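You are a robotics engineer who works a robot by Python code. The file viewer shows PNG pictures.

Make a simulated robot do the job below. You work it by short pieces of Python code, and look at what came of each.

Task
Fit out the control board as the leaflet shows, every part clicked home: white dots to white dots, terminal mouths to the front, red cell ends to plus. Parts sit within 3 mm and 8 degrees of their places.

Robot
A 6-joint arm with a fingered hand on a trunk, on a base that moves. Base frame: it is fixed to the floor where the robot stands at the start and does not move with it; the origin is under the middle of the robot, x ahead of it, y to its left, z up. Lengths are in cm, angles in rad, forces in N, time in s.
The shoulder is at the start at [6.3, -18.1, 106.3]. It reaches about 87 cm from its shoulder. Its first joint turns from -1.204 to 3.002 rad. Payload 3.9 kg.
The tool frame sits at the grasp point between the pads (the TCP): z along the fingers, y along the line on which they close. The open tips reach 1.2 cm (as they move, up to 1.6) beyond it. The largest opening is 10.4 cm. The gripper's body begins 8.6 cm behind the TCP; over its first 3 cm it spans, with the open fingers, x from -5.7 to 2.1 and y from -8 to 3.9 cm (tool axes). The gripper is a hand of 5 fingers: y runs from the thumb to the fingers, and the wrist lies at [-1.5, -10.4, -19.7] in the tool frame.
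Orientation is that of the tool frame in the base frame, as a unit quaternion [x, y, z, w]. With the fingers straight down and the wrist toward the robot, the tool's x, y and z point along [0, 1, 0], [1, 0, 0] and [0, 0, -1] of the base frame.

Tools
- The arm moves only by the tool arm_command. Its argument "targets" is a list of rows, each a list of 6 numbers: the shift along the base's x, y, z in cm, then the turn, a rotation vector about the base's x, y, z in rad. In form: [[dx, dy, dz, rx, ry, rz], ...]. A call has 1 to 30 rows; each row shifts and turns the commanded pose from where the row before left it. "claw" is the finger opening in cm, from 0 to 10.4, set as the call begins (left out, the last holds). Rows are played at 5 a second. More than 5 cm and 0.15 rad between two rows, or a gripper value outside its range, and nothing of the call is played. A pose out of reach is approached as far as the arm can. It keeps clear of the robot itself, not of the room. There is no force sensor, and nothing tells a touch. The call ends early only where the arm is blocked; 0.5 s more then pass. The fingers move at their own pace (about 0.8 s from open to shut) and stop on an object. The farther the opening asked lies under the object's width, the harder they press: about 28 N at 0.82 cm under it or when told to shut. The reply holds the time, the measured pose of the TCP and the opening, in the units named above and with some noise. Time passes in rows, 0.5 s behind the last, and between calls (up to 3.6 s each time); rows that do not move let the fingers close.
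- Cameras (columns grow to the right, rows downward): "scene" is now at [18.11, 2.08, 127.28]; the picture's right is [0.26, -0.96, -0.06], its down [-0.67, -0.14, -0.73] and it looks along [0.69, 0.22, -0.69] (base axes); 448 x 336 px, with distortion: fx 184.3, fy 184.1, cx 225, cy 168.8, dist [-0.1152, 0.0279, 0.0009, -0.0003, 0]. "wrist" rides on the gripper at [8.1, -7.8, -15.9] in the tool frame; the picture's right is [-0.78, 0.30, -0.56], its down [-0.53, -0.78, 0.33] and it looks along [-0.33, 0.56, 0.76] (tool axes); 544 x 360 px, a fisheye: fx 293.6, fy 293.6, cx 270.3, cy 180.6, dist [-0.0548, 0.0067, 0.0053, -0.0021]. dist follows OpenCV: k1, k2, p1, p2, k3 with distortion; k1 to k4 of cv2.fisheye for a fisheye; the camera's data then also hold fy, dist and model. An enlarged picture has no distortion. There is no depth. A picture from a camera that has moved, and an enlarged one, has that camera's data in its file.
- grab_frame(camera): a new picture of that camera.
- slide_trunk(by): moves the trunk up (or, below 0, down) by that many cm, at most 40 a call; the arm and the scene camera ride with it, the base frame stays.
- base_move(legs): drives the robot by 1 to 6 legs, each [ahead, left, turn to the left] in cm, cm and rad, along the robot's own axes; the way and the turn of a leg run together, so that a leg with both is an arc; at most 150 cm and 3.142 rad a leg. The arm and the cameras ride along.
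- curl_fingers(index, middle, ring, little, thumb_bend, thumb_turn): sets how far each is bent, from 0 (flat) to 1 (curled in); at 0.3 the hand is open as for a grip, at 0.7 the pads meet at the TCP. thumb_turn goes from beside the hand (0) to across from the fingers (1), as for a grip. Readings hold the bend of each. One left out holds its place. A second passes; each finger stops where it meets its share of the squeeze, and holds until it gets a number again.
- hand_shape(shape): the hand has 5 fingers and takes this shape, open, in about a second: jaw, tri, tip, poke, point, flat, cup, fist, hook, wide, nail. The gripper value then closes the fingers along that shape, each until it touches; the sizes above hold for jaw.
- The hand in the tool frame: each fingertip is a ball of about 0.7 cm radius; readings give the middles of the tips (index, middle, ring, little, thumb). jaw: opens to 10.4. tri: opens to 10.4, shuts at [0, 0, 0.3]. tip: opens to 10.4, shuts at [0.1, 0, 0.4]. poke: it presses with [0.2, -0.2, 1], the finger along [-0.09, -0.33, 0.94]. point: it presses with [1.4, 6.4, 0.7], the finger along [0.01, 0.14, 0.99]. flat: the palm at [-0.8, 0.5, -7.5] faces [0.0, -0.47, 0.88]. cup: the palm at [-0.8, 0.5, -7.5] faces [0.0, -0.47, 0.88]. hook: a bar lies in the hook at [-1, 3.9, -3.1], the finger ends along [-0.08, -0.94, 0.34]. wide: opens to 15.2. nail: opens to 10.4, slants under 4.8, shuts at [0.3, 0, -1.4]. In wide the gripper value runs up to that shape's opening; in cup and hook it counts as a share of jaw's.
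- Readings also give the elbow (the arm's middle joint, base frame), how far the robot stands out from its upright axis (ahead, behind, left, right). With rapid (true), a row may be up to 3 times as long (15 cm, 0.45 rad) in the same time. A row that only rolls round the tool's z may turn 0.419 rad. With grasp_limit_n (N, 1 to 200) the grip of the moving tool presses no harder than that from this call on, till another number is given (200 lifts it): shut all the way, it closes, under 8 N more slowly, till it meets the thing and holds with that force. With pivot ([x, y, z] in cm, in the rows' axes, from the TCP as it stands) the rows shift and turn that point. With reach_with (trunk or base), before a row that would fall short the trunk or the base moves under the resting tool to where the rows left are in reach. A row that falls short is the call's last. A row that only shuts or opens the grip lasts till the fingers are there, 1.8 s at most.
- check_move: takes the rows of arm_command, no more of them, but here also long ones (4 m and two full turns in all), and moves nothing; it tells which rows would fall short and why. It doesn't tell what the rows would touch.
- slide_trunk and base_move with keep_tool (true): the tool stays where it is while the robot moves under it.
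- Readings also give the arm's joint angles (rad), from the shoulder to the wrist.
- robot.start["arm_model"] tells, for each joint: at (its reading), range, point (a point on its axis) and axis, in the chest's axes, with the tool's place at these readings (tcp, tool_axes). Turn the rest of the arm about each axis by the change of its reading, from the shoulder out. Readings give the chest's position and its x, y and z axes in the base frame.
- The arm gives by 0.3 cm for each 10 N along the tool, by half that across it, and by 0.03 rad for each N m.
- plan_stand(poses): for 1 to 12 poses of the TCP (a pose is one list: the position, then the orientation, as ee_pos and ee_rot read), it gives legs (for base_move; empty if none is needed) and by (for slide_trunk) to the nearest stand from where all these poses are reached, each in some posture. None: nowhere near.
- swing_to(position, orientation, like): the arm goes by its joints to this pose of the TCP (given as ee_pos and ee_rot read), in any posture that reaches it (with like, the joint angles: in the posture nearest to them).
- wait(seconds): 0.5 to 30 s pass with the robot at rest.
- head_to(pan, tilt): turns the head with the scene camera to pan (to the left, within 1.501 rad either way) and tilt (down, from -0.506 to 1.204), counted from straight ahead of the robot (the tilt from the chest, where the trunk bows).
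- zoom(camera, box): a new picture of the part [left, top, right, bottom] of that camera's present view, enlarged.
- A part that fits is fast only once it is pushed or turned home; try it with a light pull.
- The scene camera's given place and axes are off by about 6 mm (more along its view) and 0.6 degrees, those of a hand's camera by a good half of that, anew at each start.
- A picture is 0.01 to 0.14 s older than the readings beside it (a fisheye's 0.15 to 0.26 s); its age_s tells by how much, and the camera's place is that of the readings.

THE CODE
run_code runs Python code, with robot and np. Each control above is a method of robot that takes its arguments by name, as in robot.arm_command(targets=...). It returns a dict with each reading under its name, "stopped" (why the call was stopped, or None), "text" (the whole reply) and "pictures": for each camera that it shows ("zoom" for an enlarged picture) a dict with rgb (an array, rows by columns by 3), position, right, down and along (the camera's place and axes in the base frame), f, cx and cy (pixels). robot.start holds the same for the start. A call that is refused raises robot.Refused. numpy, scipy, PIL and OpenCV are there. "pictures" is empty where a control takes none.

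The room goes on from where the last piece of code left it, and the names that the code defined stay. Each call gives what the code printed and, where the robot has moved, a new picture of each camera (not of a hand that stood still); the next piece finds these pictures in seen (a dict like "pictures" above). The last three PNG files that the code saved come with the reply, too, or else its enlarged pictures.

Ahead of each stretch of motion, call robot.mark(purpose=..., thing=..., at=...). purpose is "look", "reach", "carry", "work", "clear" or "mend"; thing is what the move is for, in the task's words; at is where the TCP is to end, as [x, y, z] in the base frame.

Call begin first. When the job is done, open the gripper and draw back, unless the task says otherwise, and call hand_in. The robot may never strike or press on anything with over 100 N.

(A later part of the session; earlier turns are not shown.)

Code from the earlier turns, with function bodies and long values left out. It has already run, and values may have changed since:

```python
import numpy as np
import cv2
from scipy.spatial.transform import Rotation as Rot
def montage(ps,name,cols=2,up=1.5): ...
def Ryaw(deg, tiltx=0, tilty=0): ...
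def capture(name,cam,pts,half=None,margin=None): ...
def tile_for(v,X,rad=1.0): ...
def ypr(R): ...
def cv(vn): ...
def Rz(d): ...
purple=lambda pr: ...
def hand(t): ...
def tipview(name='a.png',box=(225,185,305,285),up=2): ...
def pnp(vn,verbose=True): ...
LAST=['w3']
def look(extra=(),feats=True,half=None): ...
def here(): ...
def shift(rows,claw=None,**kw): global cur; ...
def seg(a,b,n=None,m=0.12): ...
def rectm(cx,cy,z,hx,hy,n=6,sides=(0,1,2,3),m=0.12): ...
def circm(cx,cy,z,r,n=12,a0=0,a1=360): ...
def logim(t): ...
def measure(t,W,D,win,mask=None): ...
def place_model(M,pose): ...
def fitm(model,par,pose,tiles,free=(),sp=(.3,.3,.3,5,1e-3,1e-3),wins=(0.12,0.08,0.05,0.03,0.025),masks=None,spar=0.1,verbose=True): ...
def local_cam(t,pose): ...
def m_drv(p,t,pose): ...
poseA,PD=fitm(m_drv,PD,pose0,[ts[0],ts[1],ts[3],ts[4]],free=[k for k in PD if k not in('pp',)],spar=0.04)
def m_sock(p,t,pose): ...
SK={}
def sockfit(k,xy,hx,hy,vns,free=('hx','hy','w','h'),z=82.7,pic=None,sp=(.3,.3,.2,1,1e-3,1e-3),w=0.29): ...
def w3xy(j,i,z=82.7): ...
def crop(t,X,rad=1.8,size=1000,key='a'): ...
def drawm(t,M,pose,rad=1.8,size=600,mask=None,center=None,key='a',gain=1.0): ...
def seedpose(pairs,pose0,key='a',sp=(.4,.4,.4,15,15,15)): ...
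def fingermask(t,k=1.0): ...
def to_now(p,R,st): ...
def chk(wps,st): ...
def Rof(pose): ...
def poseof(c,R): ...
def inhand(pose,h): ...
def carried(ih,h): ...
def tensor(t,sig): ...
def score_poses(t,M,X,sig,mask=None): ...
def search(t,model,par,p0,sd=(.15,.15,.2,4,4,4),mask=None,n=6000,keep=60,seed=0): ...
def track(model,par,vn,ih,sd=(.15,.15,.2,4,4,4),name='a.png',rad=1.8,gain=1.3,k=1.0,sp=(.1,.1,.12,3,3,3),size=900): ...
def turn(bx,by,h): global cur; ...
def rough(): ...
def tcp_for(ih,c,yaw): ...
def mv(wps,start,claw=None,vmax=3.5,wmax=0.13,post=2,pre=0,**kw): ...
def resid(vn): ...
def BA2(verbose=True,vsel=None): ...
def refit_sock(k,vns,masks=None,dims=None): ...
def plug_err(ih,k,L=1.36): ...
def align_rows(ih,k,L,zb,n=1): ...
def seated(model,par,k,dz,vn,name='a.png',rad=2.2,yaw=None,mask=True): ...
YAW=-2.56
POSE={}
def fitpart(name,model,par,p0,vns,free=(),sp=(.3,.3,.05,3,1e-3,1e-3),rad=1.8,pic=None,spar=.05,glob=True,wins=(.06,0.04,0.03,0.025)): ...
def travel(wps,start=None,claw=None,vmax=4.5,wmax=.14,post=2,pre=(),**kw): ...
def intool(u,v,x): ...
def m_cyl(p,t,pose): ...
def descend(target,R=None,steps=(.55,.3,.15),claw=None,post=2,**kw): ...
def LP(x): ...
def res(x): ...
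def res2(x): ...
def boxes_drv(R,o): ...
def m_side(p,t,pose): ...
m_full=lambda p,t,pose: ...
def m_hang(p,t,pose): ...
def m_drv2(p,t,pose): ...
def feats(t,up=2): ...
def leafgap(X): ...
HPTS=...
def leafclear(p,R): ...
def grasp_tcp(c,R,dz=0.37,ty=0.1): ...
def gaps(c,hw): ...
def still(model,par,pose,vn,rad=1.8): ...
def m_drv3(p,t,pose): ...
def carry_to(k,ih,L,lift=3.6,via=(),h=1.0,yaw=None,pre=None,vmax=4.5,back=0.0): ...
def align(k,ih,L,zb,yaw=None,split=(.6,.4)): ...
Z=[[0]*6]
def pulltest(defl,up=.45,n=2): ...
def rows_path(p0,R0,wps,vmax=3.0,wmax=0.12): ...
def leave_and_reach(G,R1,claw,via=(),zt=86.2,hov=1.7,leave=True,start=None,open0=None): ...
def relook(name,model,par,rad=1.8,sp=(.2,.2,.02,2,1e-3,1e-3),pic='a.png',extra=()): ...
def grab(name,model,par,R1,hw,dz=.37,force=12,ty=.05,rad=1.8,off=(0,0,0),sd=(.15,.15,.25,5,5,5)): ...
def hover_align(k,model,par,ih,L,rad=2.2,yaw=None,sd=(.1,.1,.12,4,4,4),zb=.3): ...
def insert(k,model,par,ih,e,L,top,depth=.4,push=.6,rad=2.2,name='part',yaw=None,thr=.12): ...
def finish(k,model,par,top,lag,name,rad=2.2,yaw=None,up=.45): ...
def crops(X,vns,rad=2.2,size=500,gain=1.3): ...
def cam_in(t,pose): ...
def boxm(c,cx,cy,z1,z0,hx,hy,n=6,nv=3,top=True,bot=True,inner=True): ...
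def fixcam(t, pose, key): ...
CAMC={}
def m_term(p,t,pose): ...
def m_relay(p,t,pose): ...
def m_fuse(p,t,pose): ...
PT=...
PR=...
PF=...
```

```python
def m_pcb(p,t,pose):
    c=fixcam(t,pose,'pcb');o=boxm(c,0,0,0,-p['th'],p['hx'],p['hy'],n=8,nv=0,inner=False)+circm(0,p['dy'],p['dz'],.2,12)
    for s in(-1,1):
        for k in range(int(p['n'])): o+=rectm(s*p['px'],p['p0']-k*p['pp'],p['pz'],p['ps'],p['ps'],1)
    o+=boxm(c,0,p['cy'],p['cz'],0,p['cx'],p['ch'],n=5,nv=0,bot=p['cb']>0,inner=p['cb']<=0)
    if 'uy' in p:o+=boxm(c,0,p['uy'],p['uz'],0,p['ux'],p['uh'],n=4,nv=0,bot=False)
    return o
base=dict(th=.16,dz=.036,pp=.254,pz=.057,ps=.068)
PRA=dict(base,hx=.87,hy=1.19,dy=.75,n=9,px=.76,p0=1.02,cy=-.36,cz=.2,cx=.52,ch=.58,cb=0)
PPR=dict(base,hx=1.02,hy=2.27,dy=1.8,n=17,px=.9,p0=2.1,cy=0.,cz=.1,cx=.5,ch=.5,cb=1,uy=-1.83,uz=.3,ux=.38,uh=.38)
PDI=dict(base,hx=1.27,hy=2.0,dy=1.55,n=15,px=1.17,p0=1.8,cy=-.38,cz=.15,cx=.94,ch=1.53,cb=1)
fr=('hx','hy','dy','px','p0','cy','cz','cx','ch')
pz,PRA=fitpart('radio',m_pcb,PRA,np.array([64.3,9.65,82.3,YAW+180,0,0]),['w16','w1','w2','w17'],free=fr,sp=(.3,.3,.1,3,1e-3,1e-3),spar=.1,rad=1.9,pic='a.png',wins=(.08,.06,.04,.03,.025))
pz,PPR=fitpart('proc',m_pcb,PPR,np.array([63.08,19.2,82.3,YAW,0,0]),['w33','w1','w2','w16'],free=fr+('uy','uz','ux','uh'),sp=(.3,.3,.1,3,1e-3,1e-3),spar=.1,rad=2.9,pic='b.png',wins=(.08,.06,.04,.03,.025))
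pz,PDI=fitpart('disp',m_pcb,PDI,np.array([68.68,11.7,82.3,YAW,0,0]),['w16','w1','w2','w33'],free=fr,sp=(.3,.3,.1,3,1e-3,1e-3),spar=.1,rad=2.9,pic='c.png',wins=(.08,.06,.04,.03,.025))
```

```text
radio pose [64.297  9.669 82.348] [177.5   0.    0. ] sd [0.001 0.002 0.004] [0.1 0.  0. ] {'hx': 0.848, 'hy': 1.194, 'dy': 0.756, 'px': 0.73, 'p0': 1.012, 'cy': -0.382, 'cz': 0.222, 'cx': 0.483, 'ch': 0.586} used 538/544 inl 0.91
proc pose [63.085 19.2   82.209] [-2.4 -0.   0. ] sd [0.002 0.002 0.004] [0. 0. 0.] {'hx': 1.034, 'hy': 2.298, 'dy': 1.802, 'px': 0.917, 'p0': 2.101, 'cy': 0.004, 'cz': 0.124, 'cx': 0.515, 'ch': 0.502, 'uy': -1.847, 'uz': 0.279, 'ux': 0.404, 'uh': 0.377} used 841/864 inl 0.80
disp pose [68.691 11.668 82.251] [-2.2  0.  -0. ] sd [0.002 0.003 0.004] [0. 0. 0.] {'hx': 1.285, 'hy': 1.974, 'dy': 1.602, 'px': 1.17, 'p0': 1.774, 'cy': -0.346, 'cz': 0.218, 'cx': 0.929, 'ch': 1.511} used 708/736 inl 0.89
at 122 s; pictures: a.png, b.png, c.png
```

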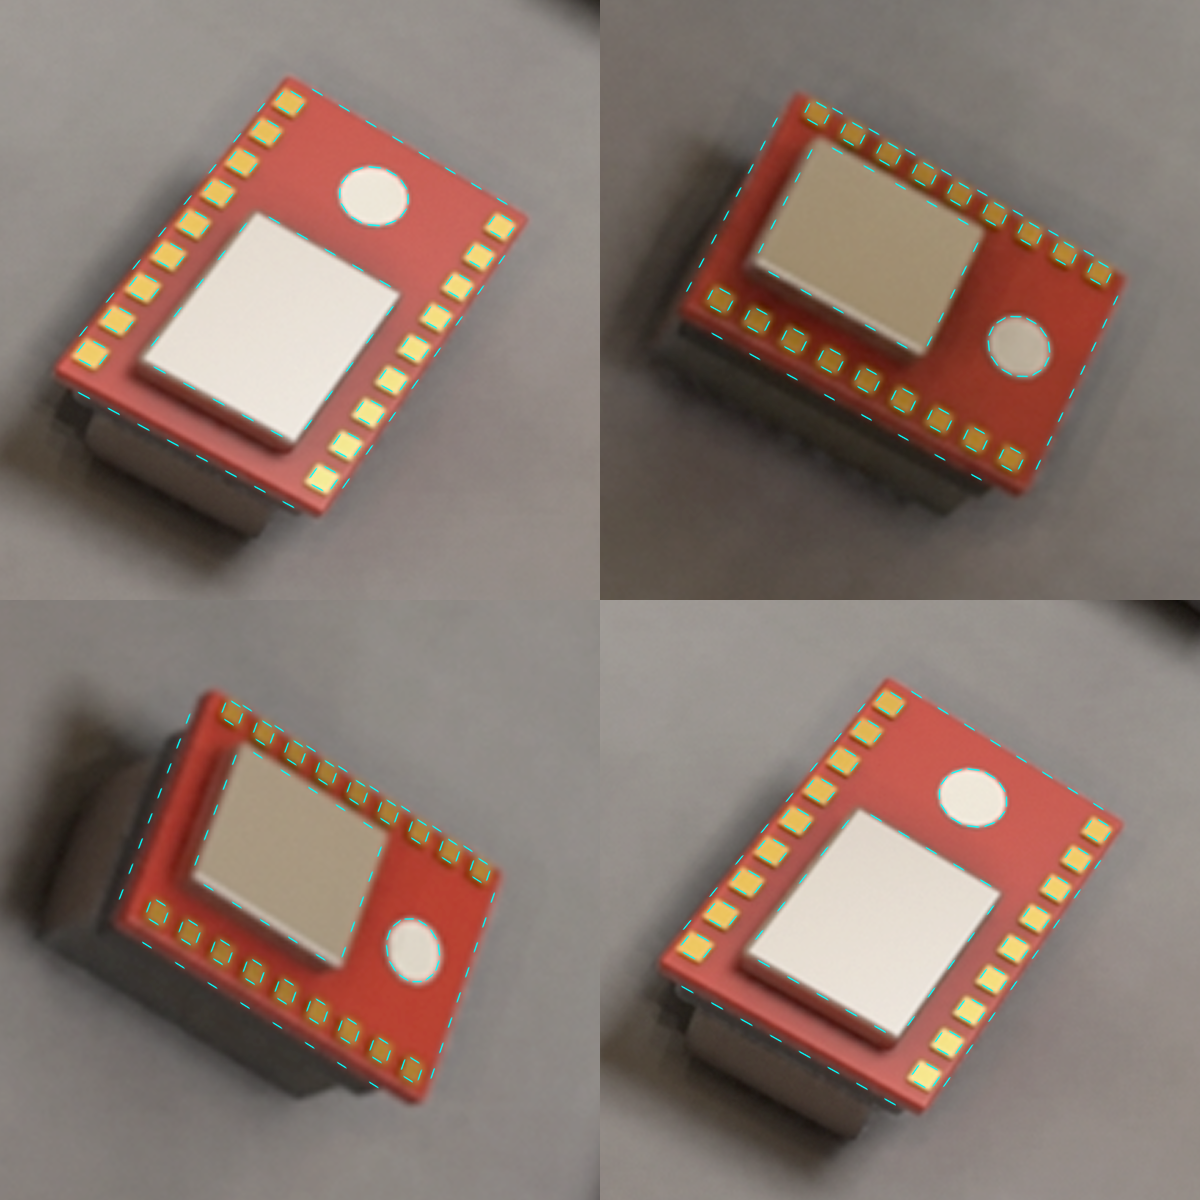

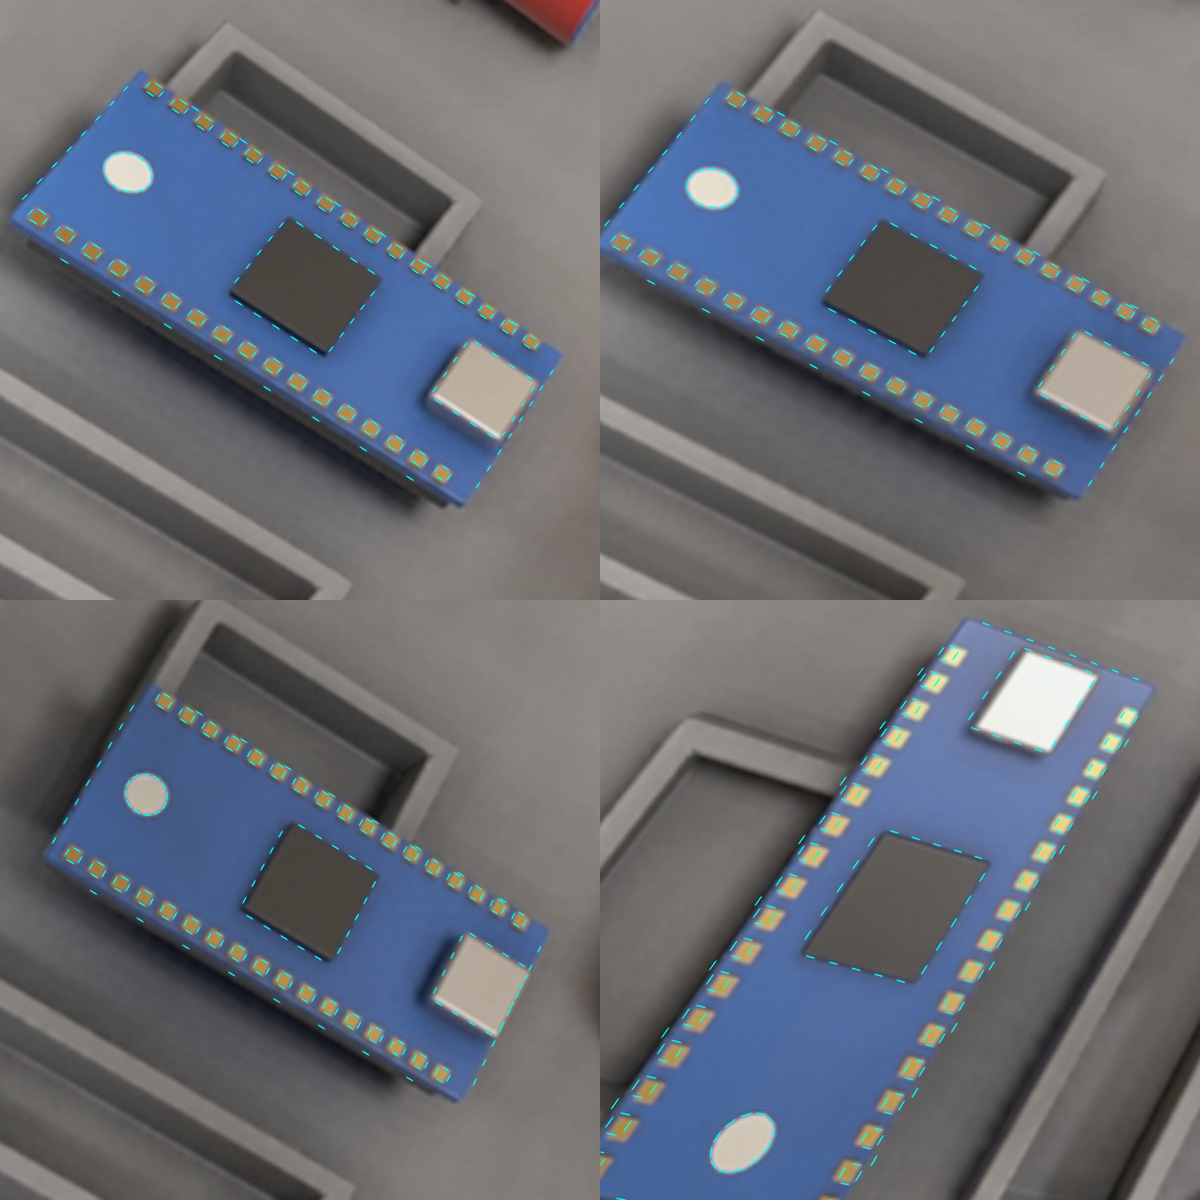

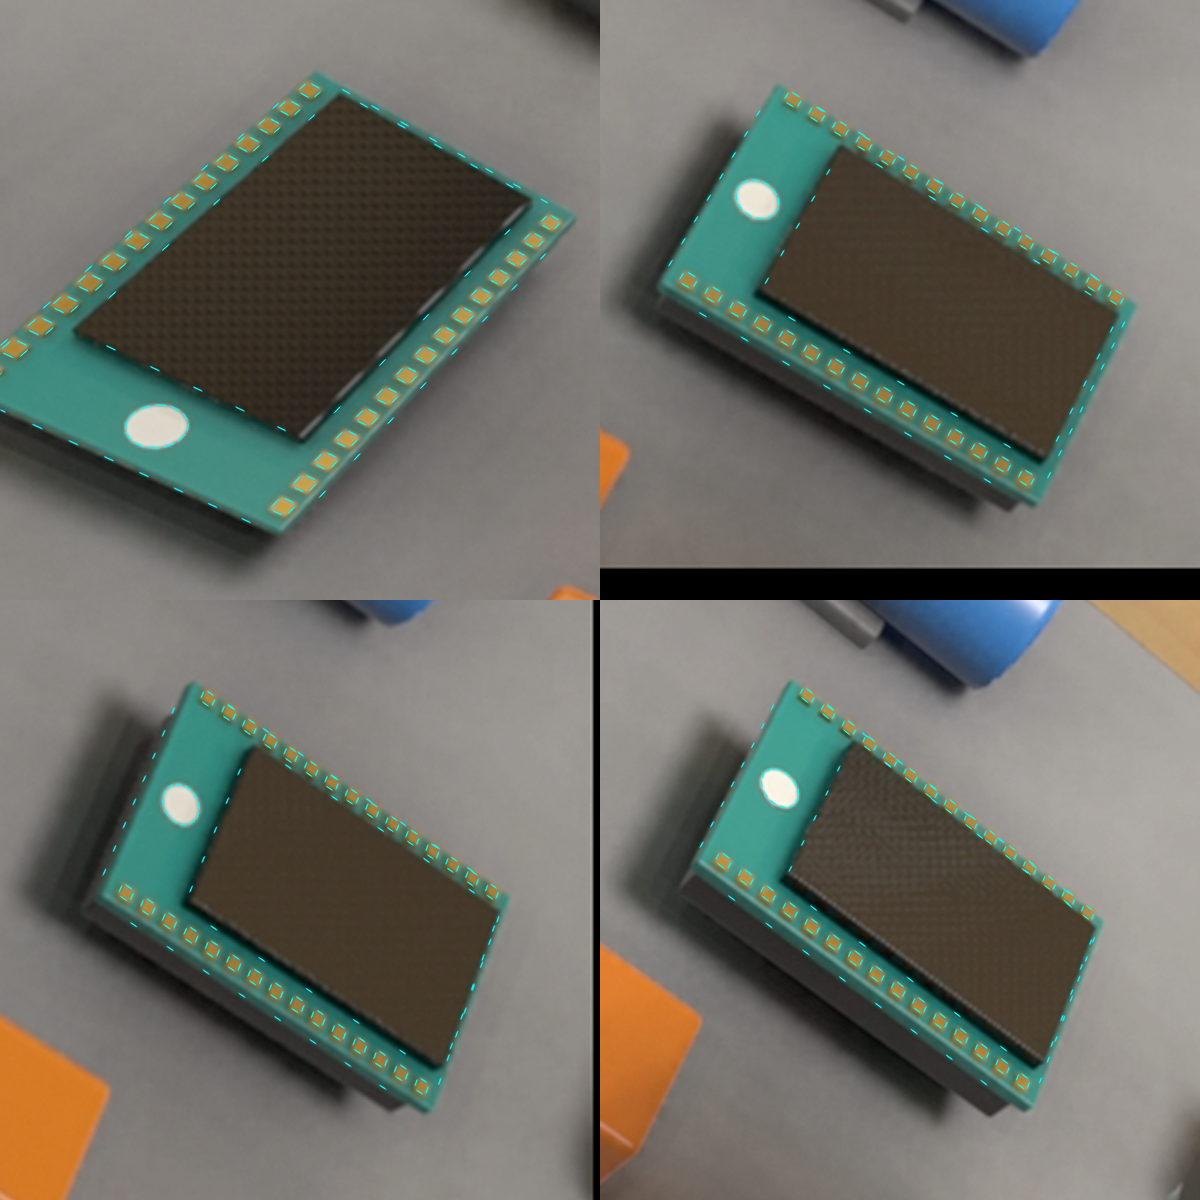

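```python
L=1.30
R1=Ryaw(POSE['drvD'][3]);G=grasp_tcp(POSE['drvD'],R1)
robot.mark(purpose='reach',thing='driver',at=G.tolist())
leave_and_reach(G,R1,2.7,zt=86.0,hov=1.9)
pz=relook('drvD',m_drv,PD,extra=[POSE['radio'][:3],POSE['term2'][:3]])
```

```text
t 125.9 ee [63.8, 5.15, 84.26] [-3.32  0.   -0.  ] w 2.6 tips [0.06, 1.98, 0.41] [-0.09, -2.1, 0.33]
  q [-0.12  1.01  0.    1.53  0.66 -0.84  0.6 ]
w52 n 5 rms 0.002 max 0.003 dv [0.06 0.07 0.  ] [-0.4 -0.1 -0.1]
  map tcp [63.875  4.835 84.167] [-3.04 -0.21 -0.3 ]
pose [64.089  4.874 82.344] [-2.5 -0.  -0. ] sd [0.007 0.008 0.016] [0.1 0.  0. ] {} used 115/124 inl 0.79
  moved [-0.    0.    0.02  0.21] score 1.02
at 126 s; pictures: scene, wrist, a.png
```

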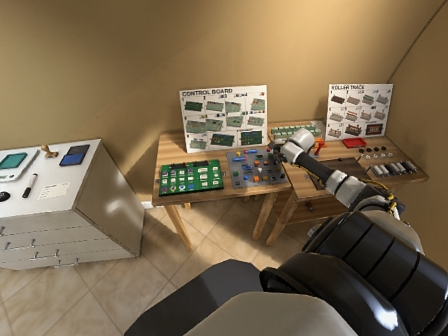

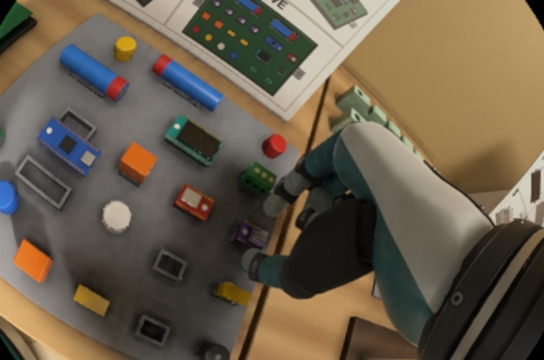

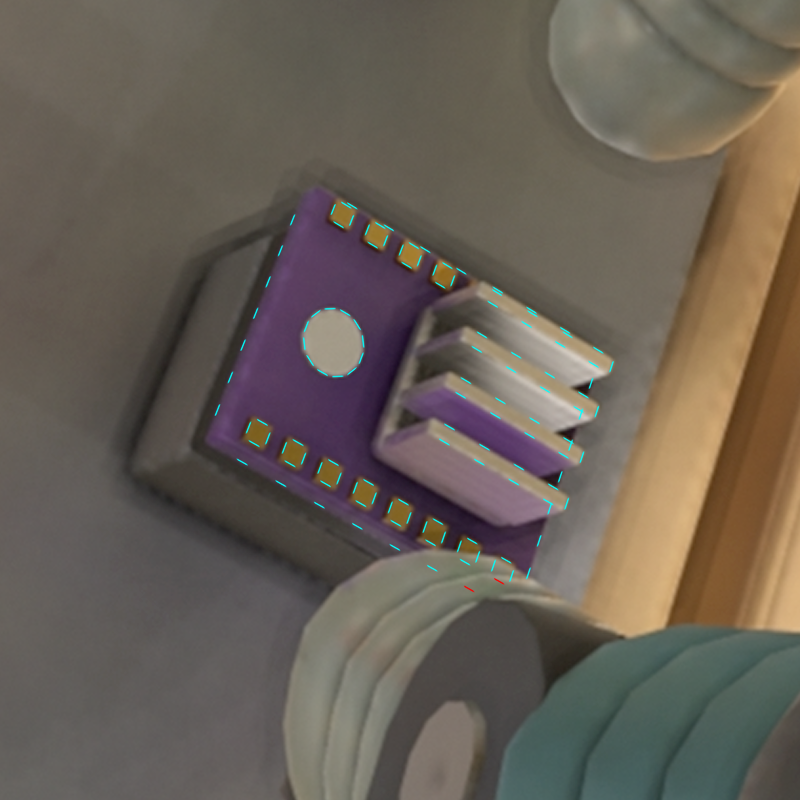

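```python
IH=grab('drvD',m_drv,PD,R1,PD['hx'])
```

```text
t 127.2 ee [64.12, 5.13, 82.1] [-2.84  0.07  0.41] w 2.6 tips [0.06, 1.98, 0.41] [-0.09, -2.1, 0.33]
w53 n 5 rms 0.002 max 0.005 dv [0.12 0.06 0.02] [-1.6  0.2 -0.4]
  map tcp [64.145  4.802 82.014] [-2.55 -0.12 -0.1 ]
  part in tool [ 0.07 -0.06  0.04] gap index 0.50 thumb 0.45
  off [ 0.11 -0.02 -0.06]
  still? score 0.90 best 1.05 shift [-0.01  0.01  0.   -0.22 -0.05  0.23]
t 128.7 ee [64.09, 5.11, 82.1] [-2.84  0.07  0.41] w 1.25 tips [0.21, 1.15, 0.34] [0.0, -1.26, 0.25]
w54 n 4 rms 0.002 max 0.005 dv [0.13 0.07 0.01] [-0.9  0.2 -0.4]
  map tcp [64.136  4.772 82.036] [-2.52 -0.15 -0.13]
  search [64.26  4.82 82.59 -1.98  2.23  1.68] 0.727
pose [64.247  4.827 82.62 ] [-1.9  1.8  1.8] sd [0.015 0.015 0.028] [0.2 0.3 0.2] {} used 94/124 inl 0.66
  in hand [ 0.058  0.11  -0.584] moved [-0.011  0.169 -0.254] [ 1.9  1.7 -0.6]
at 129 s; pictures: scene, wrist, a.png
```

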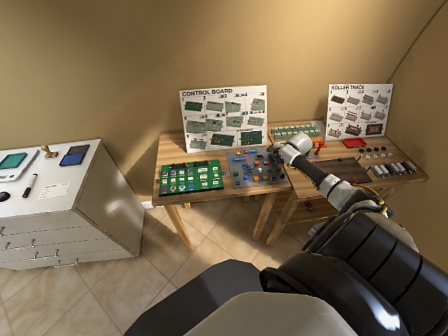

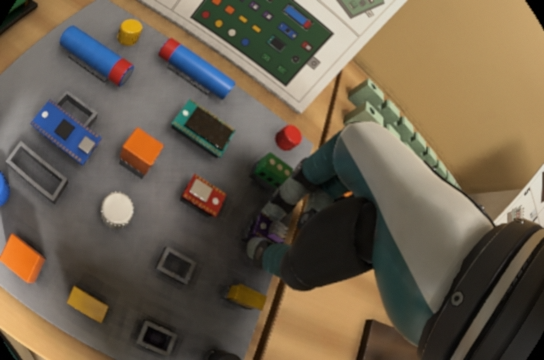

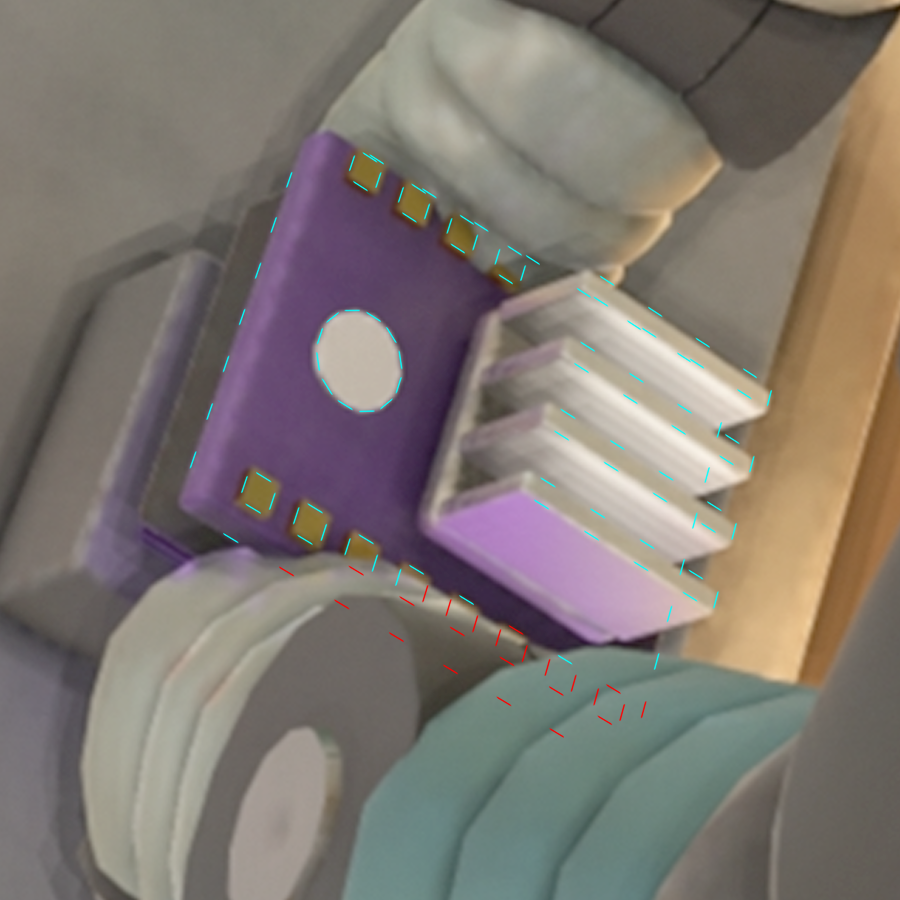

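```python
k='S3'
robot.mark(purpose='carry',thing='driver',at=tcp_for(IH,SK[k][:3]+[0,0,.9],YAW)[0].tolist())
carry_to(k,IH,L,lift=3.4)
IH,e=hover_align(k,m_drv3,PD,IH,L)
```

```text
t 132.5 ee [65.64, 49.54, 84.54] [-3.34 -1.59 -1.18] w 1.26 tips [0.21, 1.15, 0.34] [-0.04, -1.28, 0.34]
  q [ 0.55 -0.18  0.    1.2  -0.53 -1.16  0.58]
w55 n 17 rms 0.005 max 0.018 dv [0.11 0.1  0.17] [-1.1 -0.5 -1.8]
  map tcp [65.709 49.165 84.336] [-3.04 -1.66 -1.55]
  search [65.77 49.26 84.99 -3.48  0.9   1.77] 0.716
pose [65.797 49.245 84.959] [-2.6  1.2  0.5] sd [0.011 0.011 0.02 ] [0.2 0.2 0.1] {} used 118/148 inl 0.69
  in hand [ 0.069  0.102 -0.622] moved [ 0.011 -0.008 -0.038] [0.3 0.8 0.3]
  plug bottom to socket top [-0.113 -0.044 -0.971] yaw err 0.1 tilt [1.2 0.5]
t 133.4 ee [65.52, 49.48, 83.81] [-3.37 -1.96 -2.41] w 1.26 tips [0.21, 1.15, 0.34] [-0.04, -1.28, 0.34]
w56 n 16 rms 0.005 max 0.018 dv [ 0.03  0.11 -0.01] [-0.2 -0.6 -0.5]
  map tcp [65.549 49.153 83.733] [-3.09 -2.17 -2.81]
  search [65.64 49.24 84.34 -2.66 -0.21 -0.18] 0.755
pose [65.639 49.244 84.346] [-2.4 -0.1 -0.1] sd [0.011 0.012 0.02 ] [0.2 0.1 0.1] {} used 115/148 inl 0.71
  in hand [ 0.067  0.11  -0.613] moved [-0.002  0.007  0.01 ] [-0.1 -0.  -0.2]
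  plug bottom to socket top [ 0.03  -0.014 -0.357] yaw err -0.1 tilt [-0.1 -0.1]
at 133 s; pictures: scene, wrist, b.png, a.png
```

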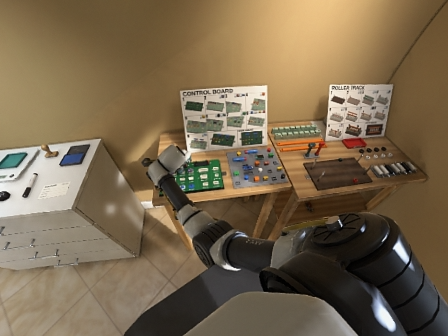

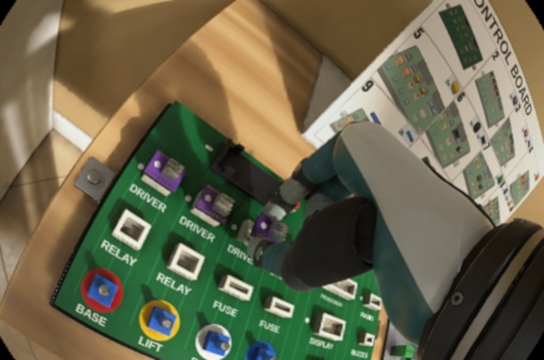

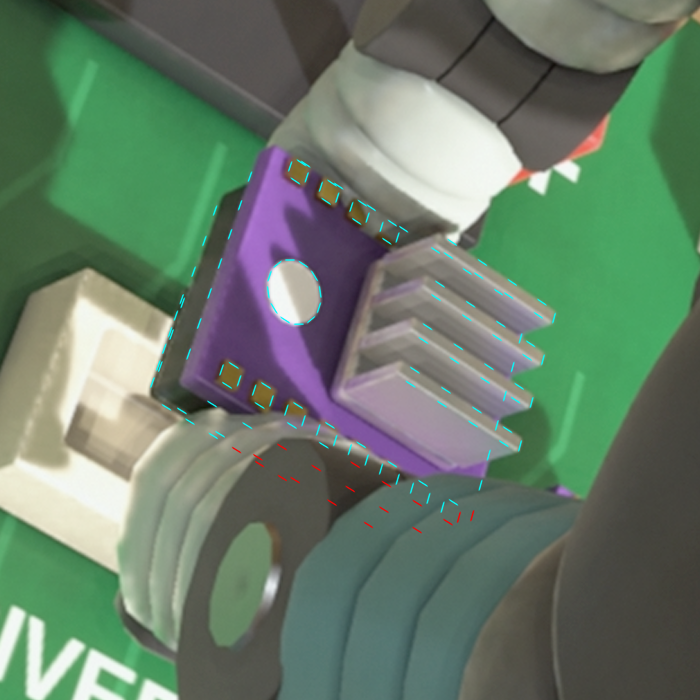

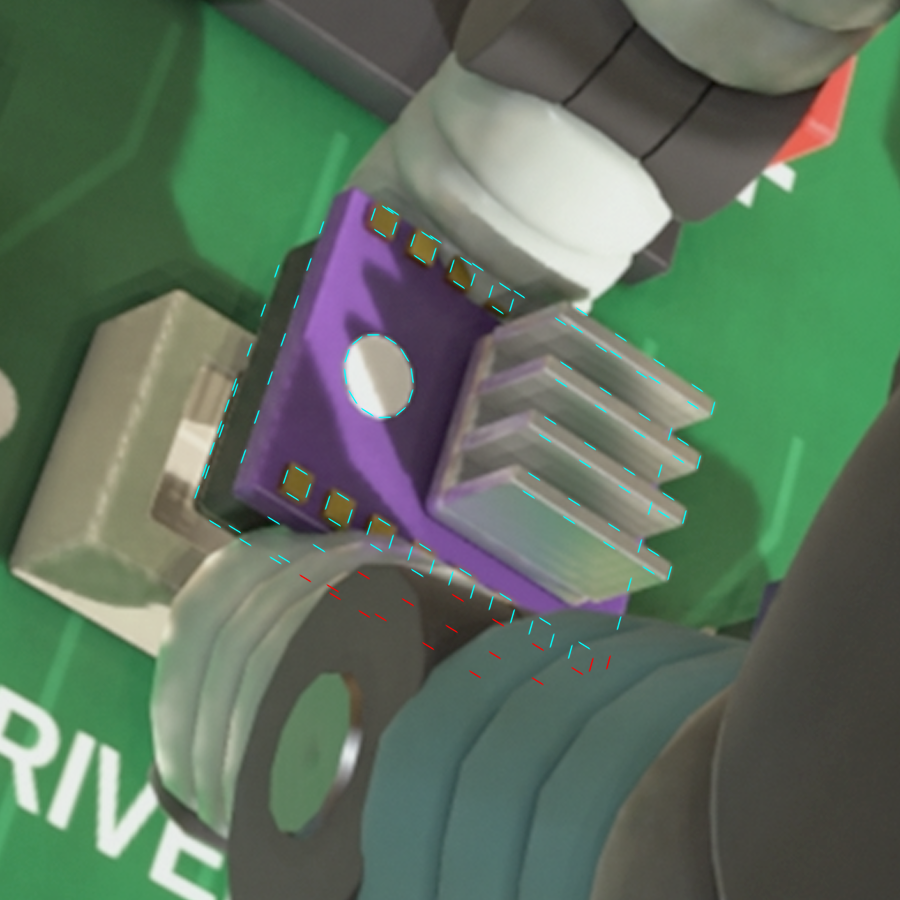

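```python
def set_in(k,model,par,ih,e,L,depth=.38,rad=2.2,thr=.2,tries=2,gainxy=1.0,dead=.035):
    """lower the plug into the hole; slide under light load if it stands on the rim"""
    exy=np.where(np.abs(e[:2])<dead,0,e[:2]*gainxy);d=-e[2]+depth;zc=here()[0][2]-d
    shift(([[exy[0],exy[1],0]] if exy.any() else [])+[[0,0,-d*.45],[0,0,-d*.3],[0,0,-d*.25]]+Z*2)
    for i in range(tries+1):
        vn,p,R=look([SK[k][:3]+[0,0,L-.3]]);pz,ih=track(model,par,vn,ih,sd=(.08,.08,.1,3,3,3),rad=rad,name='a.png',size=800);e,pz=plug_err(ih,k,L)
        lag=p[2]-zc;print('  lag %.2f'%lag)
        if e[2]>=thr and np.abs(pz[4:]).max()<6: return ih,e,lag
        if i==tries or np.abs(pz[4:]).max()>6 or np.abs(e[:2]).max()>.35: raise RuntimeError('plug not in')
        up=max(lag-.05,0);dn=depth-max(e[2],0)-.05
        shift([[0,0,up],[e[0]*.8,e[1]*.8,0],[0,0,0],[0,0,-dn/2],[0,0,-dn/2]]+Z*2);zc+=up-dn
IH,e,lag=set_in(k,m_drv3,PD,IH,e,L,tries=0)
```

```text
t 134.5 ee [65.38, 49.4, 83.23] [-3.37 -1.96 -2.41] w 1.3 tips [0.21, 1.15, 0.34] [-0.04, -1.28, 0.34]
w57 n 17 rms 0.005 max 0.015 dv [ 0.03  0.1  -0.02] [-0.7 -1.2  1. ]
  map tcp [65.556 49.113 83.131] [-3.06 -2.23 -2.79]
  search [65.7  49.19 83.73 -2.45 -1.34 -0.46] 0.749
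pose [65.706 49.17  83.704] [-2.4 -1.5 -0.2] sd [0.011 0.011 0.018] [0.2 0.1 0.2] {} used 117/148 inl 0.79
  in hand [ 0.038  0.17  -0.569] moved [-0.028  0.061  0.044] [-0.2 -1.4 -0. ]
  plug bottom to socket top [-0.04   0.09   0.285] yaw err -0.1 tilt [-1.5 -0.2]
  lag 0.13
at 135 s; pictures: scene, wrist, a.png
```

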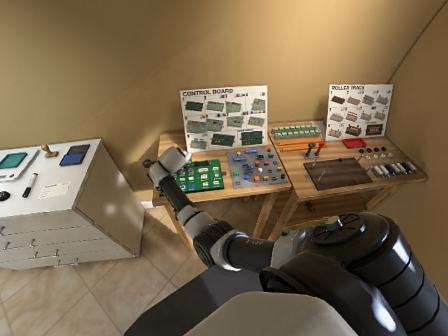

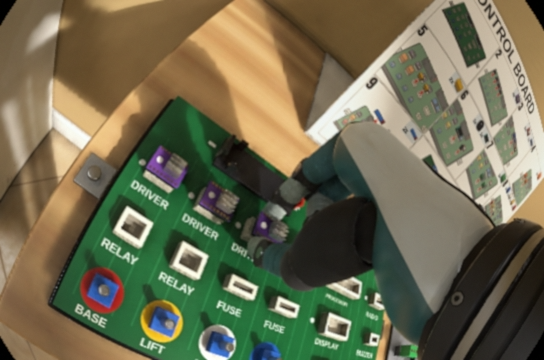

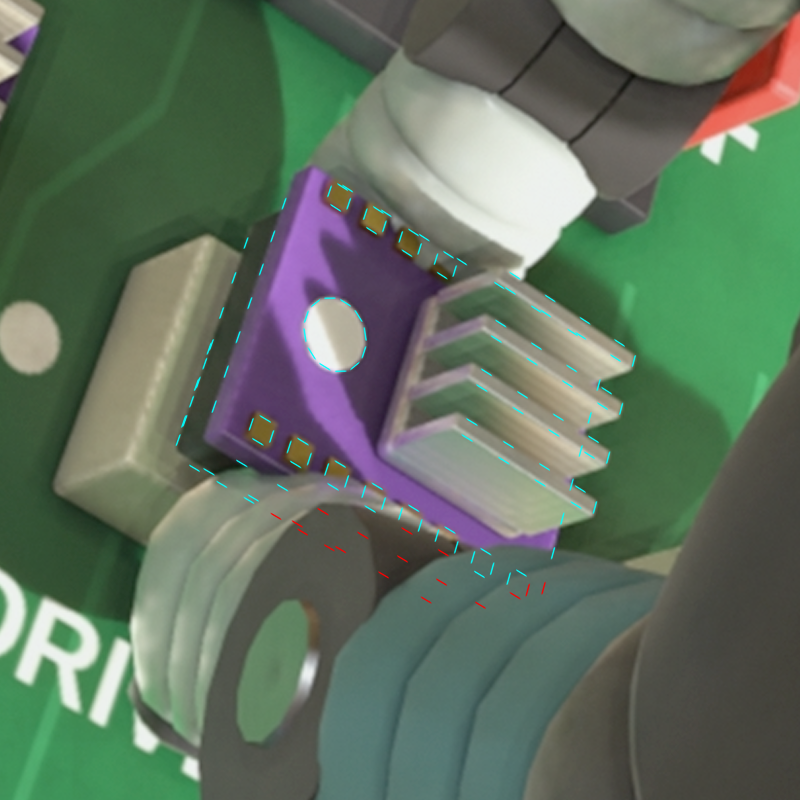

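```python
def press_top(k,model,par,top,hz,off,claw,name,lag=0.1,sink=.2,push=.85,rad=2.2,Rp=None,yaw=None,check=True):
    """let go, rise, shut the pinch and press on the point off (part frame), hz above the part's reference"""
    p,R=here();Rp=R if Rp is None else Rp
    c=SK[k][:3]+Rz(YAW)@[off[0],off[1],top+hz];T=c-Rp@[0.05,0.05,0.35]+[0,0,.40]
    rv=Rot.from_matrix(Rp@R.T).as_rotvec()
    if sink: shift([[0,0,-sink]]);
    robot.mark(purpose='work',thing=name,at=T.tolist())
    up=T[2]+.65-(p[2]-lag-sink)
    shift([[0,0,0.02],[0,0,up*.45],[0,0,up*.4],np.r_[(T-p)[:2],up*.15-.02,rv]],claw=claw,grasp_limit_n=20)
    if check:
        vn,p,R=look([SK[k][:3]+[0,0,top]]);pz=seated(model,par,k,top,vn,rad=rad,name='b.png',yaw=yaw)
        if abs(pz[2]-SK[k][2]-top)>.3 or np.abs(pz[4:]).max()>5: raise RuntimeError('part not down')
    d=.65+push
    shift([[0,0,-.1],[0,0,-.2],[0,0,-.35]]+[[0,0,-push/2]]*2+Z*2,claw=0);zc=T[2]-push
    vn,p,R=look([SK[k][:3]+[0,0,top]]);lag=p[2]-zc;print('  lag %.2f'%lag);pz=seated(model,par,k,top,vn,rad=rad,yaw=yaw)
    return lag,pz
lag,pz=press_top(k,m_drv,PD,.69,.72,(0,-.2),2.5,'driver',lag)
```

```text
t 135.3 ee [65.51, 49.48, 83.04] [-3.37 -2.12 -2.41] w 1.3 tips [0.13, 1.27, 0.37] [0.02, -1.2, 0.19]
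t 137.1 ee [65.64, 49.39, 85.59] [-3.37 -1.96 -2.41] w 2.67 tips [-0.01, 2.04, 0.43] [-0.04, -2.09, 0.32]
w58 n 17 rms 0.005 max 0.015 dv [-0.08  0.24  0.05] [ 0.7 -2.1 -3. ]
  map tcp [65.514 49.069 85.457] [-3.07 -2.17 -2.75]
pose [65.666 49.224 83.361] [-2.6 -1.  -0.5] sd [0.004 0.004 0.007] [0.2 0.3 0.2] {} used 105/124 inl 0.82
  S3 top above socket 0.672  (score 0.96)
t 139.0 ee [65.57, 49.35, 84.68] [-3.21 -2.37 -2.34] w 0.0 tips [0.21, 0.06, 0.27] [-0.02, -0.7, 0.21]
w59 n 19 rms 0.005 max 0.019 dv [0.03 0.07 0.02] [-0.6 -1.5  0.2]
  map tcp [65.74  49.051 84.576] [-3.07 -2.55 -2.75]
  lag 0.58
pose [65.679 49.235 83.367] [-2.9  0.3 -0.4] sd [0.004 0.004 0.009] [0.2 0.6 0.3] {} used 56/124 inl 0.89
  S3 top above socket 0.679  (score 0.62)
at 139 s; pictures: scene, wrist, b.png, a.png
```

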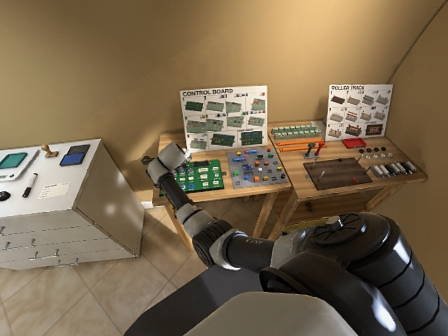

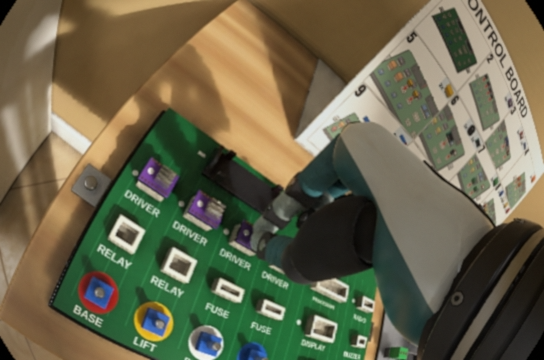

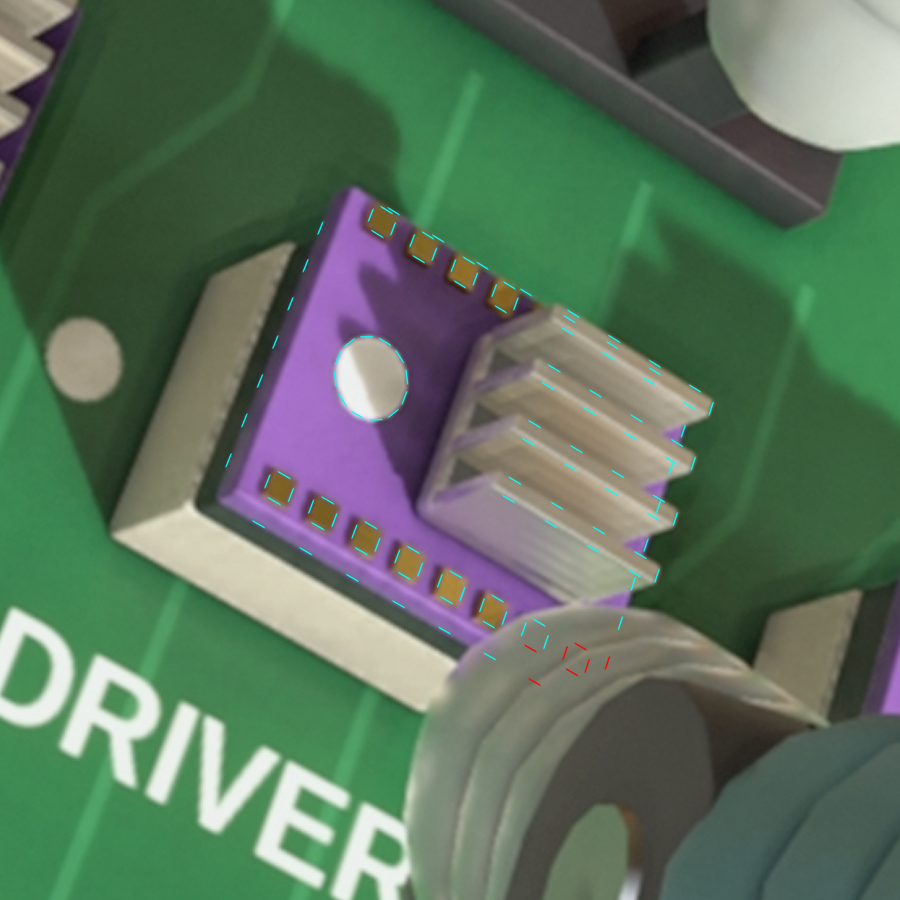

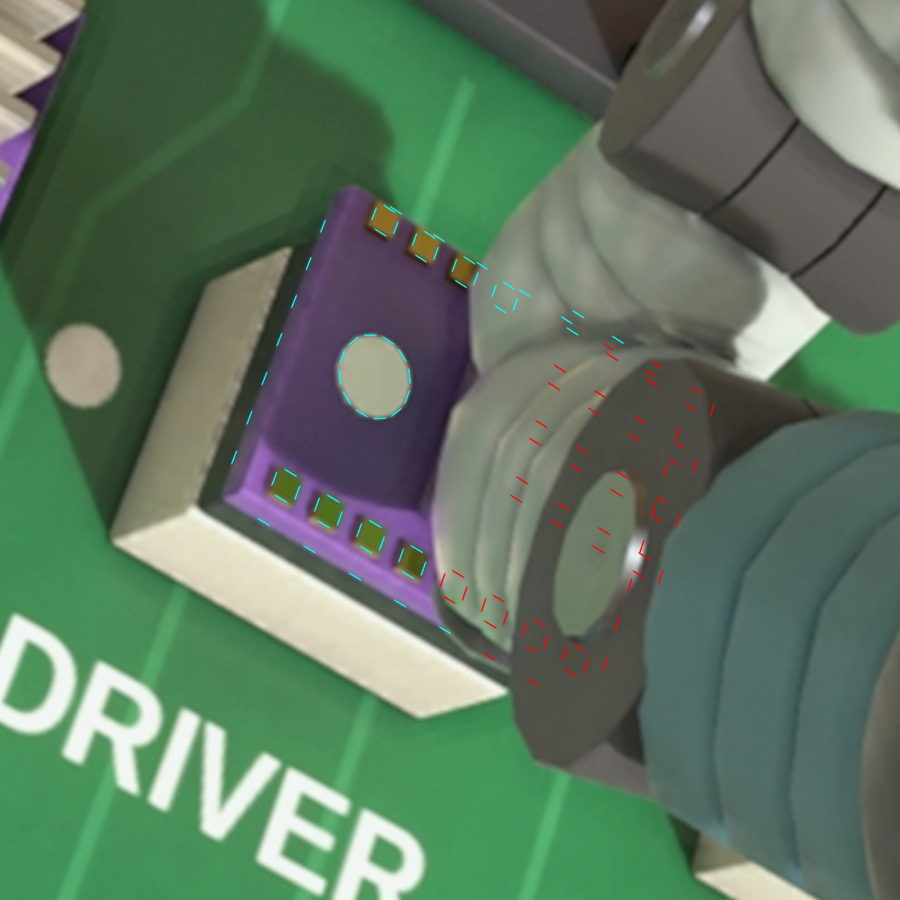

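```python
print(HPTS.round(1))
Ra=Ryaw(POSE['radio'][3]+90);Ga=grasp_tcp(POSE['radio'],Ra);Rb=Ryaw(YAW+90);Gb=SK['radio'][:3]+[0,0,.1]
print(Ga,ypr(Ra))
p,R=here();st=(2.05,42.46,24.0)
def ck(wps):
    rows=rows_path(*here(),wps,vmax=6,wmax=0.3)
    t=robot.check_move(targets=rows)['text'].split('\n')[0]
    return len(rows),('ok' if 'every row' in t else t[:200])
w1_=[(p+[0,0,1.5],R),(Ga+[0,3,3.8],Ra),(Ga+[0,0,2],Ra),(Ga,Ra)]
print(ck(w1_))
w2_=w1_+[(Ga+[0,0,3.4],Ra),(np.array([64.6,21,85.8]),Ryaw(-2.5)),(Gb+[0,-2,2.8],Rb),(Gb+[0,0,1.6],Rb),(Gb+[0,0,-.6],Rb)]
print(ck(w2_))
```

```text
[[ -4.6  -0.8  -6.3   0.9]
 [ -4.6   3.3  -5.    0.9]
 [ -3.    3.8  -4.    0.9]
 [ -1.2   4.2  -3.4   0.9]
 [ -1.    0.5  -3.4   0.8]
 [ -5.    3.5  -8.6   1. ]
 [ -5.    3.5 -11.6   1. ]
 [  0.3   3.3  -1.2   0.8]
 [  0.8   4.8  -3.8   0.9]
 [  0.    2.1   0.4   0.7]
 [  0.   -2.1   0.3   0.8]
 [  0.   -3.   -1.8   1. ]
 [ -1.5  -5.  -12.5   4.5]
 [ -1.5 -10.4 -19.7   5. ]
 [  8.1  -7.8 -15.9   2.5]]
[64.25123641  9.77104319 82.07848128] [-92.53   0.    -0.  ]
(10, 'ok')
(25, 'ok')
at 139 s; pictures: scene, wrist
```

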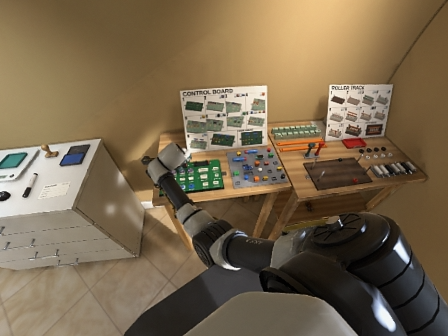

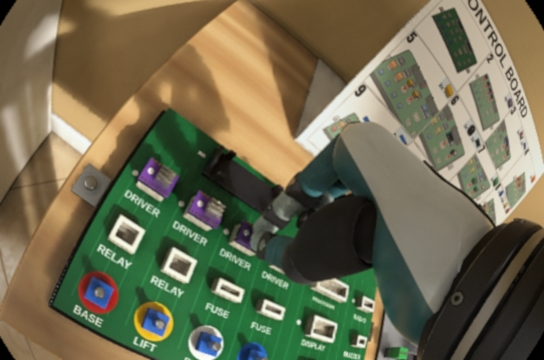

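```python
def leave_press(G,R1,claw,lag,extra=0.0,via=(),zt=86.0,hov=1.9,rise=1.2,last=3.0):
    """finish the press, unload, then go to hover over the next grasp (opening on the way)"""
    p,R=here()
    shift(([[0,0,-extra],[0,0,0]] if extra else [])+[[0,0,lag+extra+.3]])
    p=p+[0,0,.3];a=p+[0,0,rise]
    d=G[:2]-(via[-1][0][:2] if len(via) else a[:2]);d=d/np.linalg.norm(d)
    wps=[(a,R)]+list(via)+[(np.r_[G[:2]-last*d,max(zt-.4,G[2]+hov+1.5)],R1),(G+[0,0,hov+1.0],R1),(G+[0,0,hov],R1)]
    travel(wps,start=(p,R),claw=claw,grasp_limit_n=12)
Ga=grasp_tcp(POSE['radio'],Ra,ty=-.05)
robot.mark(purpose='reach',thing='radio',at=Ga.tolist())
leave_press(Ga,Ra,3.1,lag,.25,hov=2.1)
pz=relook('radio',m_pcb,PRA,extra=[POSE['relay2'][:3]])
```

```text
t 140.8 ee [65.65, 49.46, 85.11] [-3.37 -2.04 -2.49] w 0.0 tips [0.32, -0.38, 0.16] [-0.6, -0.04, 0.0]
t 145.1 ee [64.03, 9.77, 84.52] [-92.75  -0.35   0.22] w 3.1 tips [-0.06, 2.31, 0.35] [0.07, -2.26, 0.25]
  q [ 0.53  0.45  0.    1.08 -0.24 -1.76  1.75]
w60 n 3 rms 0.008 max 0.017 dv [-0.17 -0.   -0.07] [ 1.3 -1.6  0.2]
  map tcp [64.127  9.653 84.327] [-9.241e+01  3.000e-02  2.500e-01]
pose [64.297  9.664 82.341] [177.3   0.    0. ] sd [0.007 0.007 0.015] [0.1 0.  0. ] {} used 119/136 inl 0.80
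  moved [ 0.   -0.01 -0.01 -0.17] score 1.06
at 145 s; pictures: scene, wrist, a.png
```

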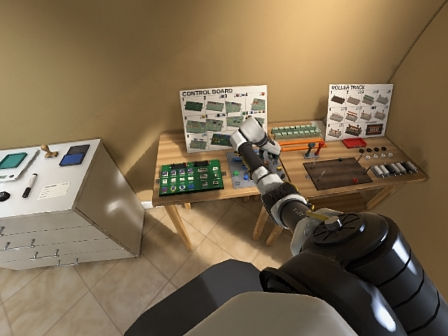

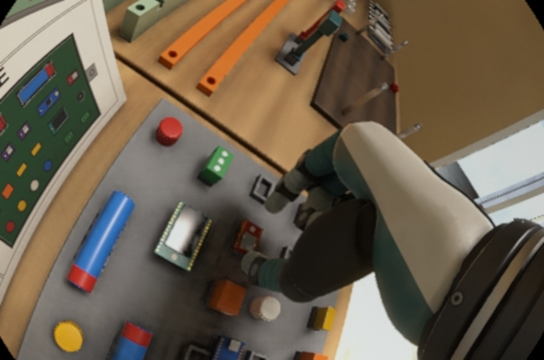

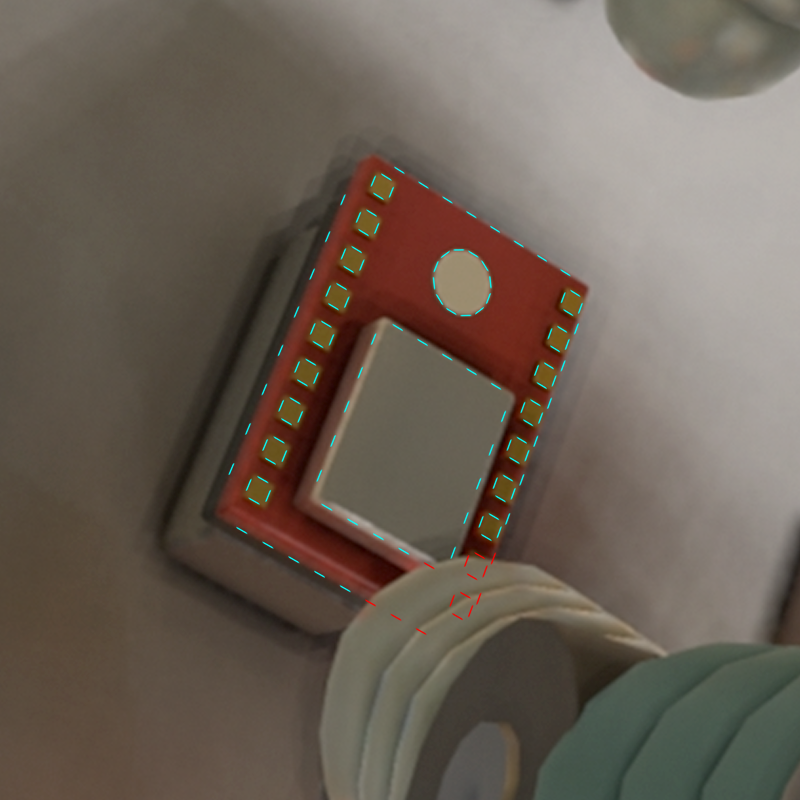

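```python
IH=grab('radio',m_pcb,PRA,Ra,PRA['hy'],ty=0.0,rad=1.9)
capture(LAST[0],'wrist',[POSE['relay2'][:3]]);print(still(m_relay,PR,POSE['relay2'],LAST[0],2.0))
```

```text
t 146.4 ee [64.28, 9.72, 82.2] [-92.75  -0.35   0.22] w 3.1 tips [-0.06, 2.31, 0.35] [0.07, -2.26, 0.25]
w61 n 2 rms 0.003 max 0.003 dv [-0.01 -0.05 -0.11] [ 0.  -0.1  1.4]
  map tcp [64.15   9.544 82.118] [-9.258e+01  7.000e-02  1.700e-01]
  part in tool [ 0.14 -0.13  0.15] gap index 0.54 thumb 0.19
  off [-0.1  -0.12  0.05]
  still? score 0.93 best 1.14 shift [ 0.01 -0.   -0.    0.21 -0.12 -0.35]
t 147.7 ee [64.25, 9.74, 82.2] [-92.75  -0.35   0.22] w 1.8 tips [0.26, 1.39, 0.35] [0.0, -1.86, 0.33]
w62 n 1 rms 0.000 max 0.000 dv [-0.04 -0.08 -0.01] [ 0.2 -0.1  0. ]
  map tcp [64.12   9.491 82.041] [-92.52   0.13   0.2 ]
  search [ 64.32   9.6   82.49 178.55  -3.88   0.36] 1.077
pose [64.315  9.591 82.467] [178.4  -4.4   0.5] sd [0.016 0.015 0.03 ] [0.1 0.3 0.2] {} used 123/136 inl 0.73
  in hand [ 0.19  -0.109 -0.427] moved [ 0.048  0.018 -0.204] [-4.4 -0.3 -1. ]
  still? score 0.59 best 1.15 shift [ 0.01 -0.07 -0.01  1.03 -0.48  0.33]
True
at 148 s; pictures: scene, wrist, a.png
```

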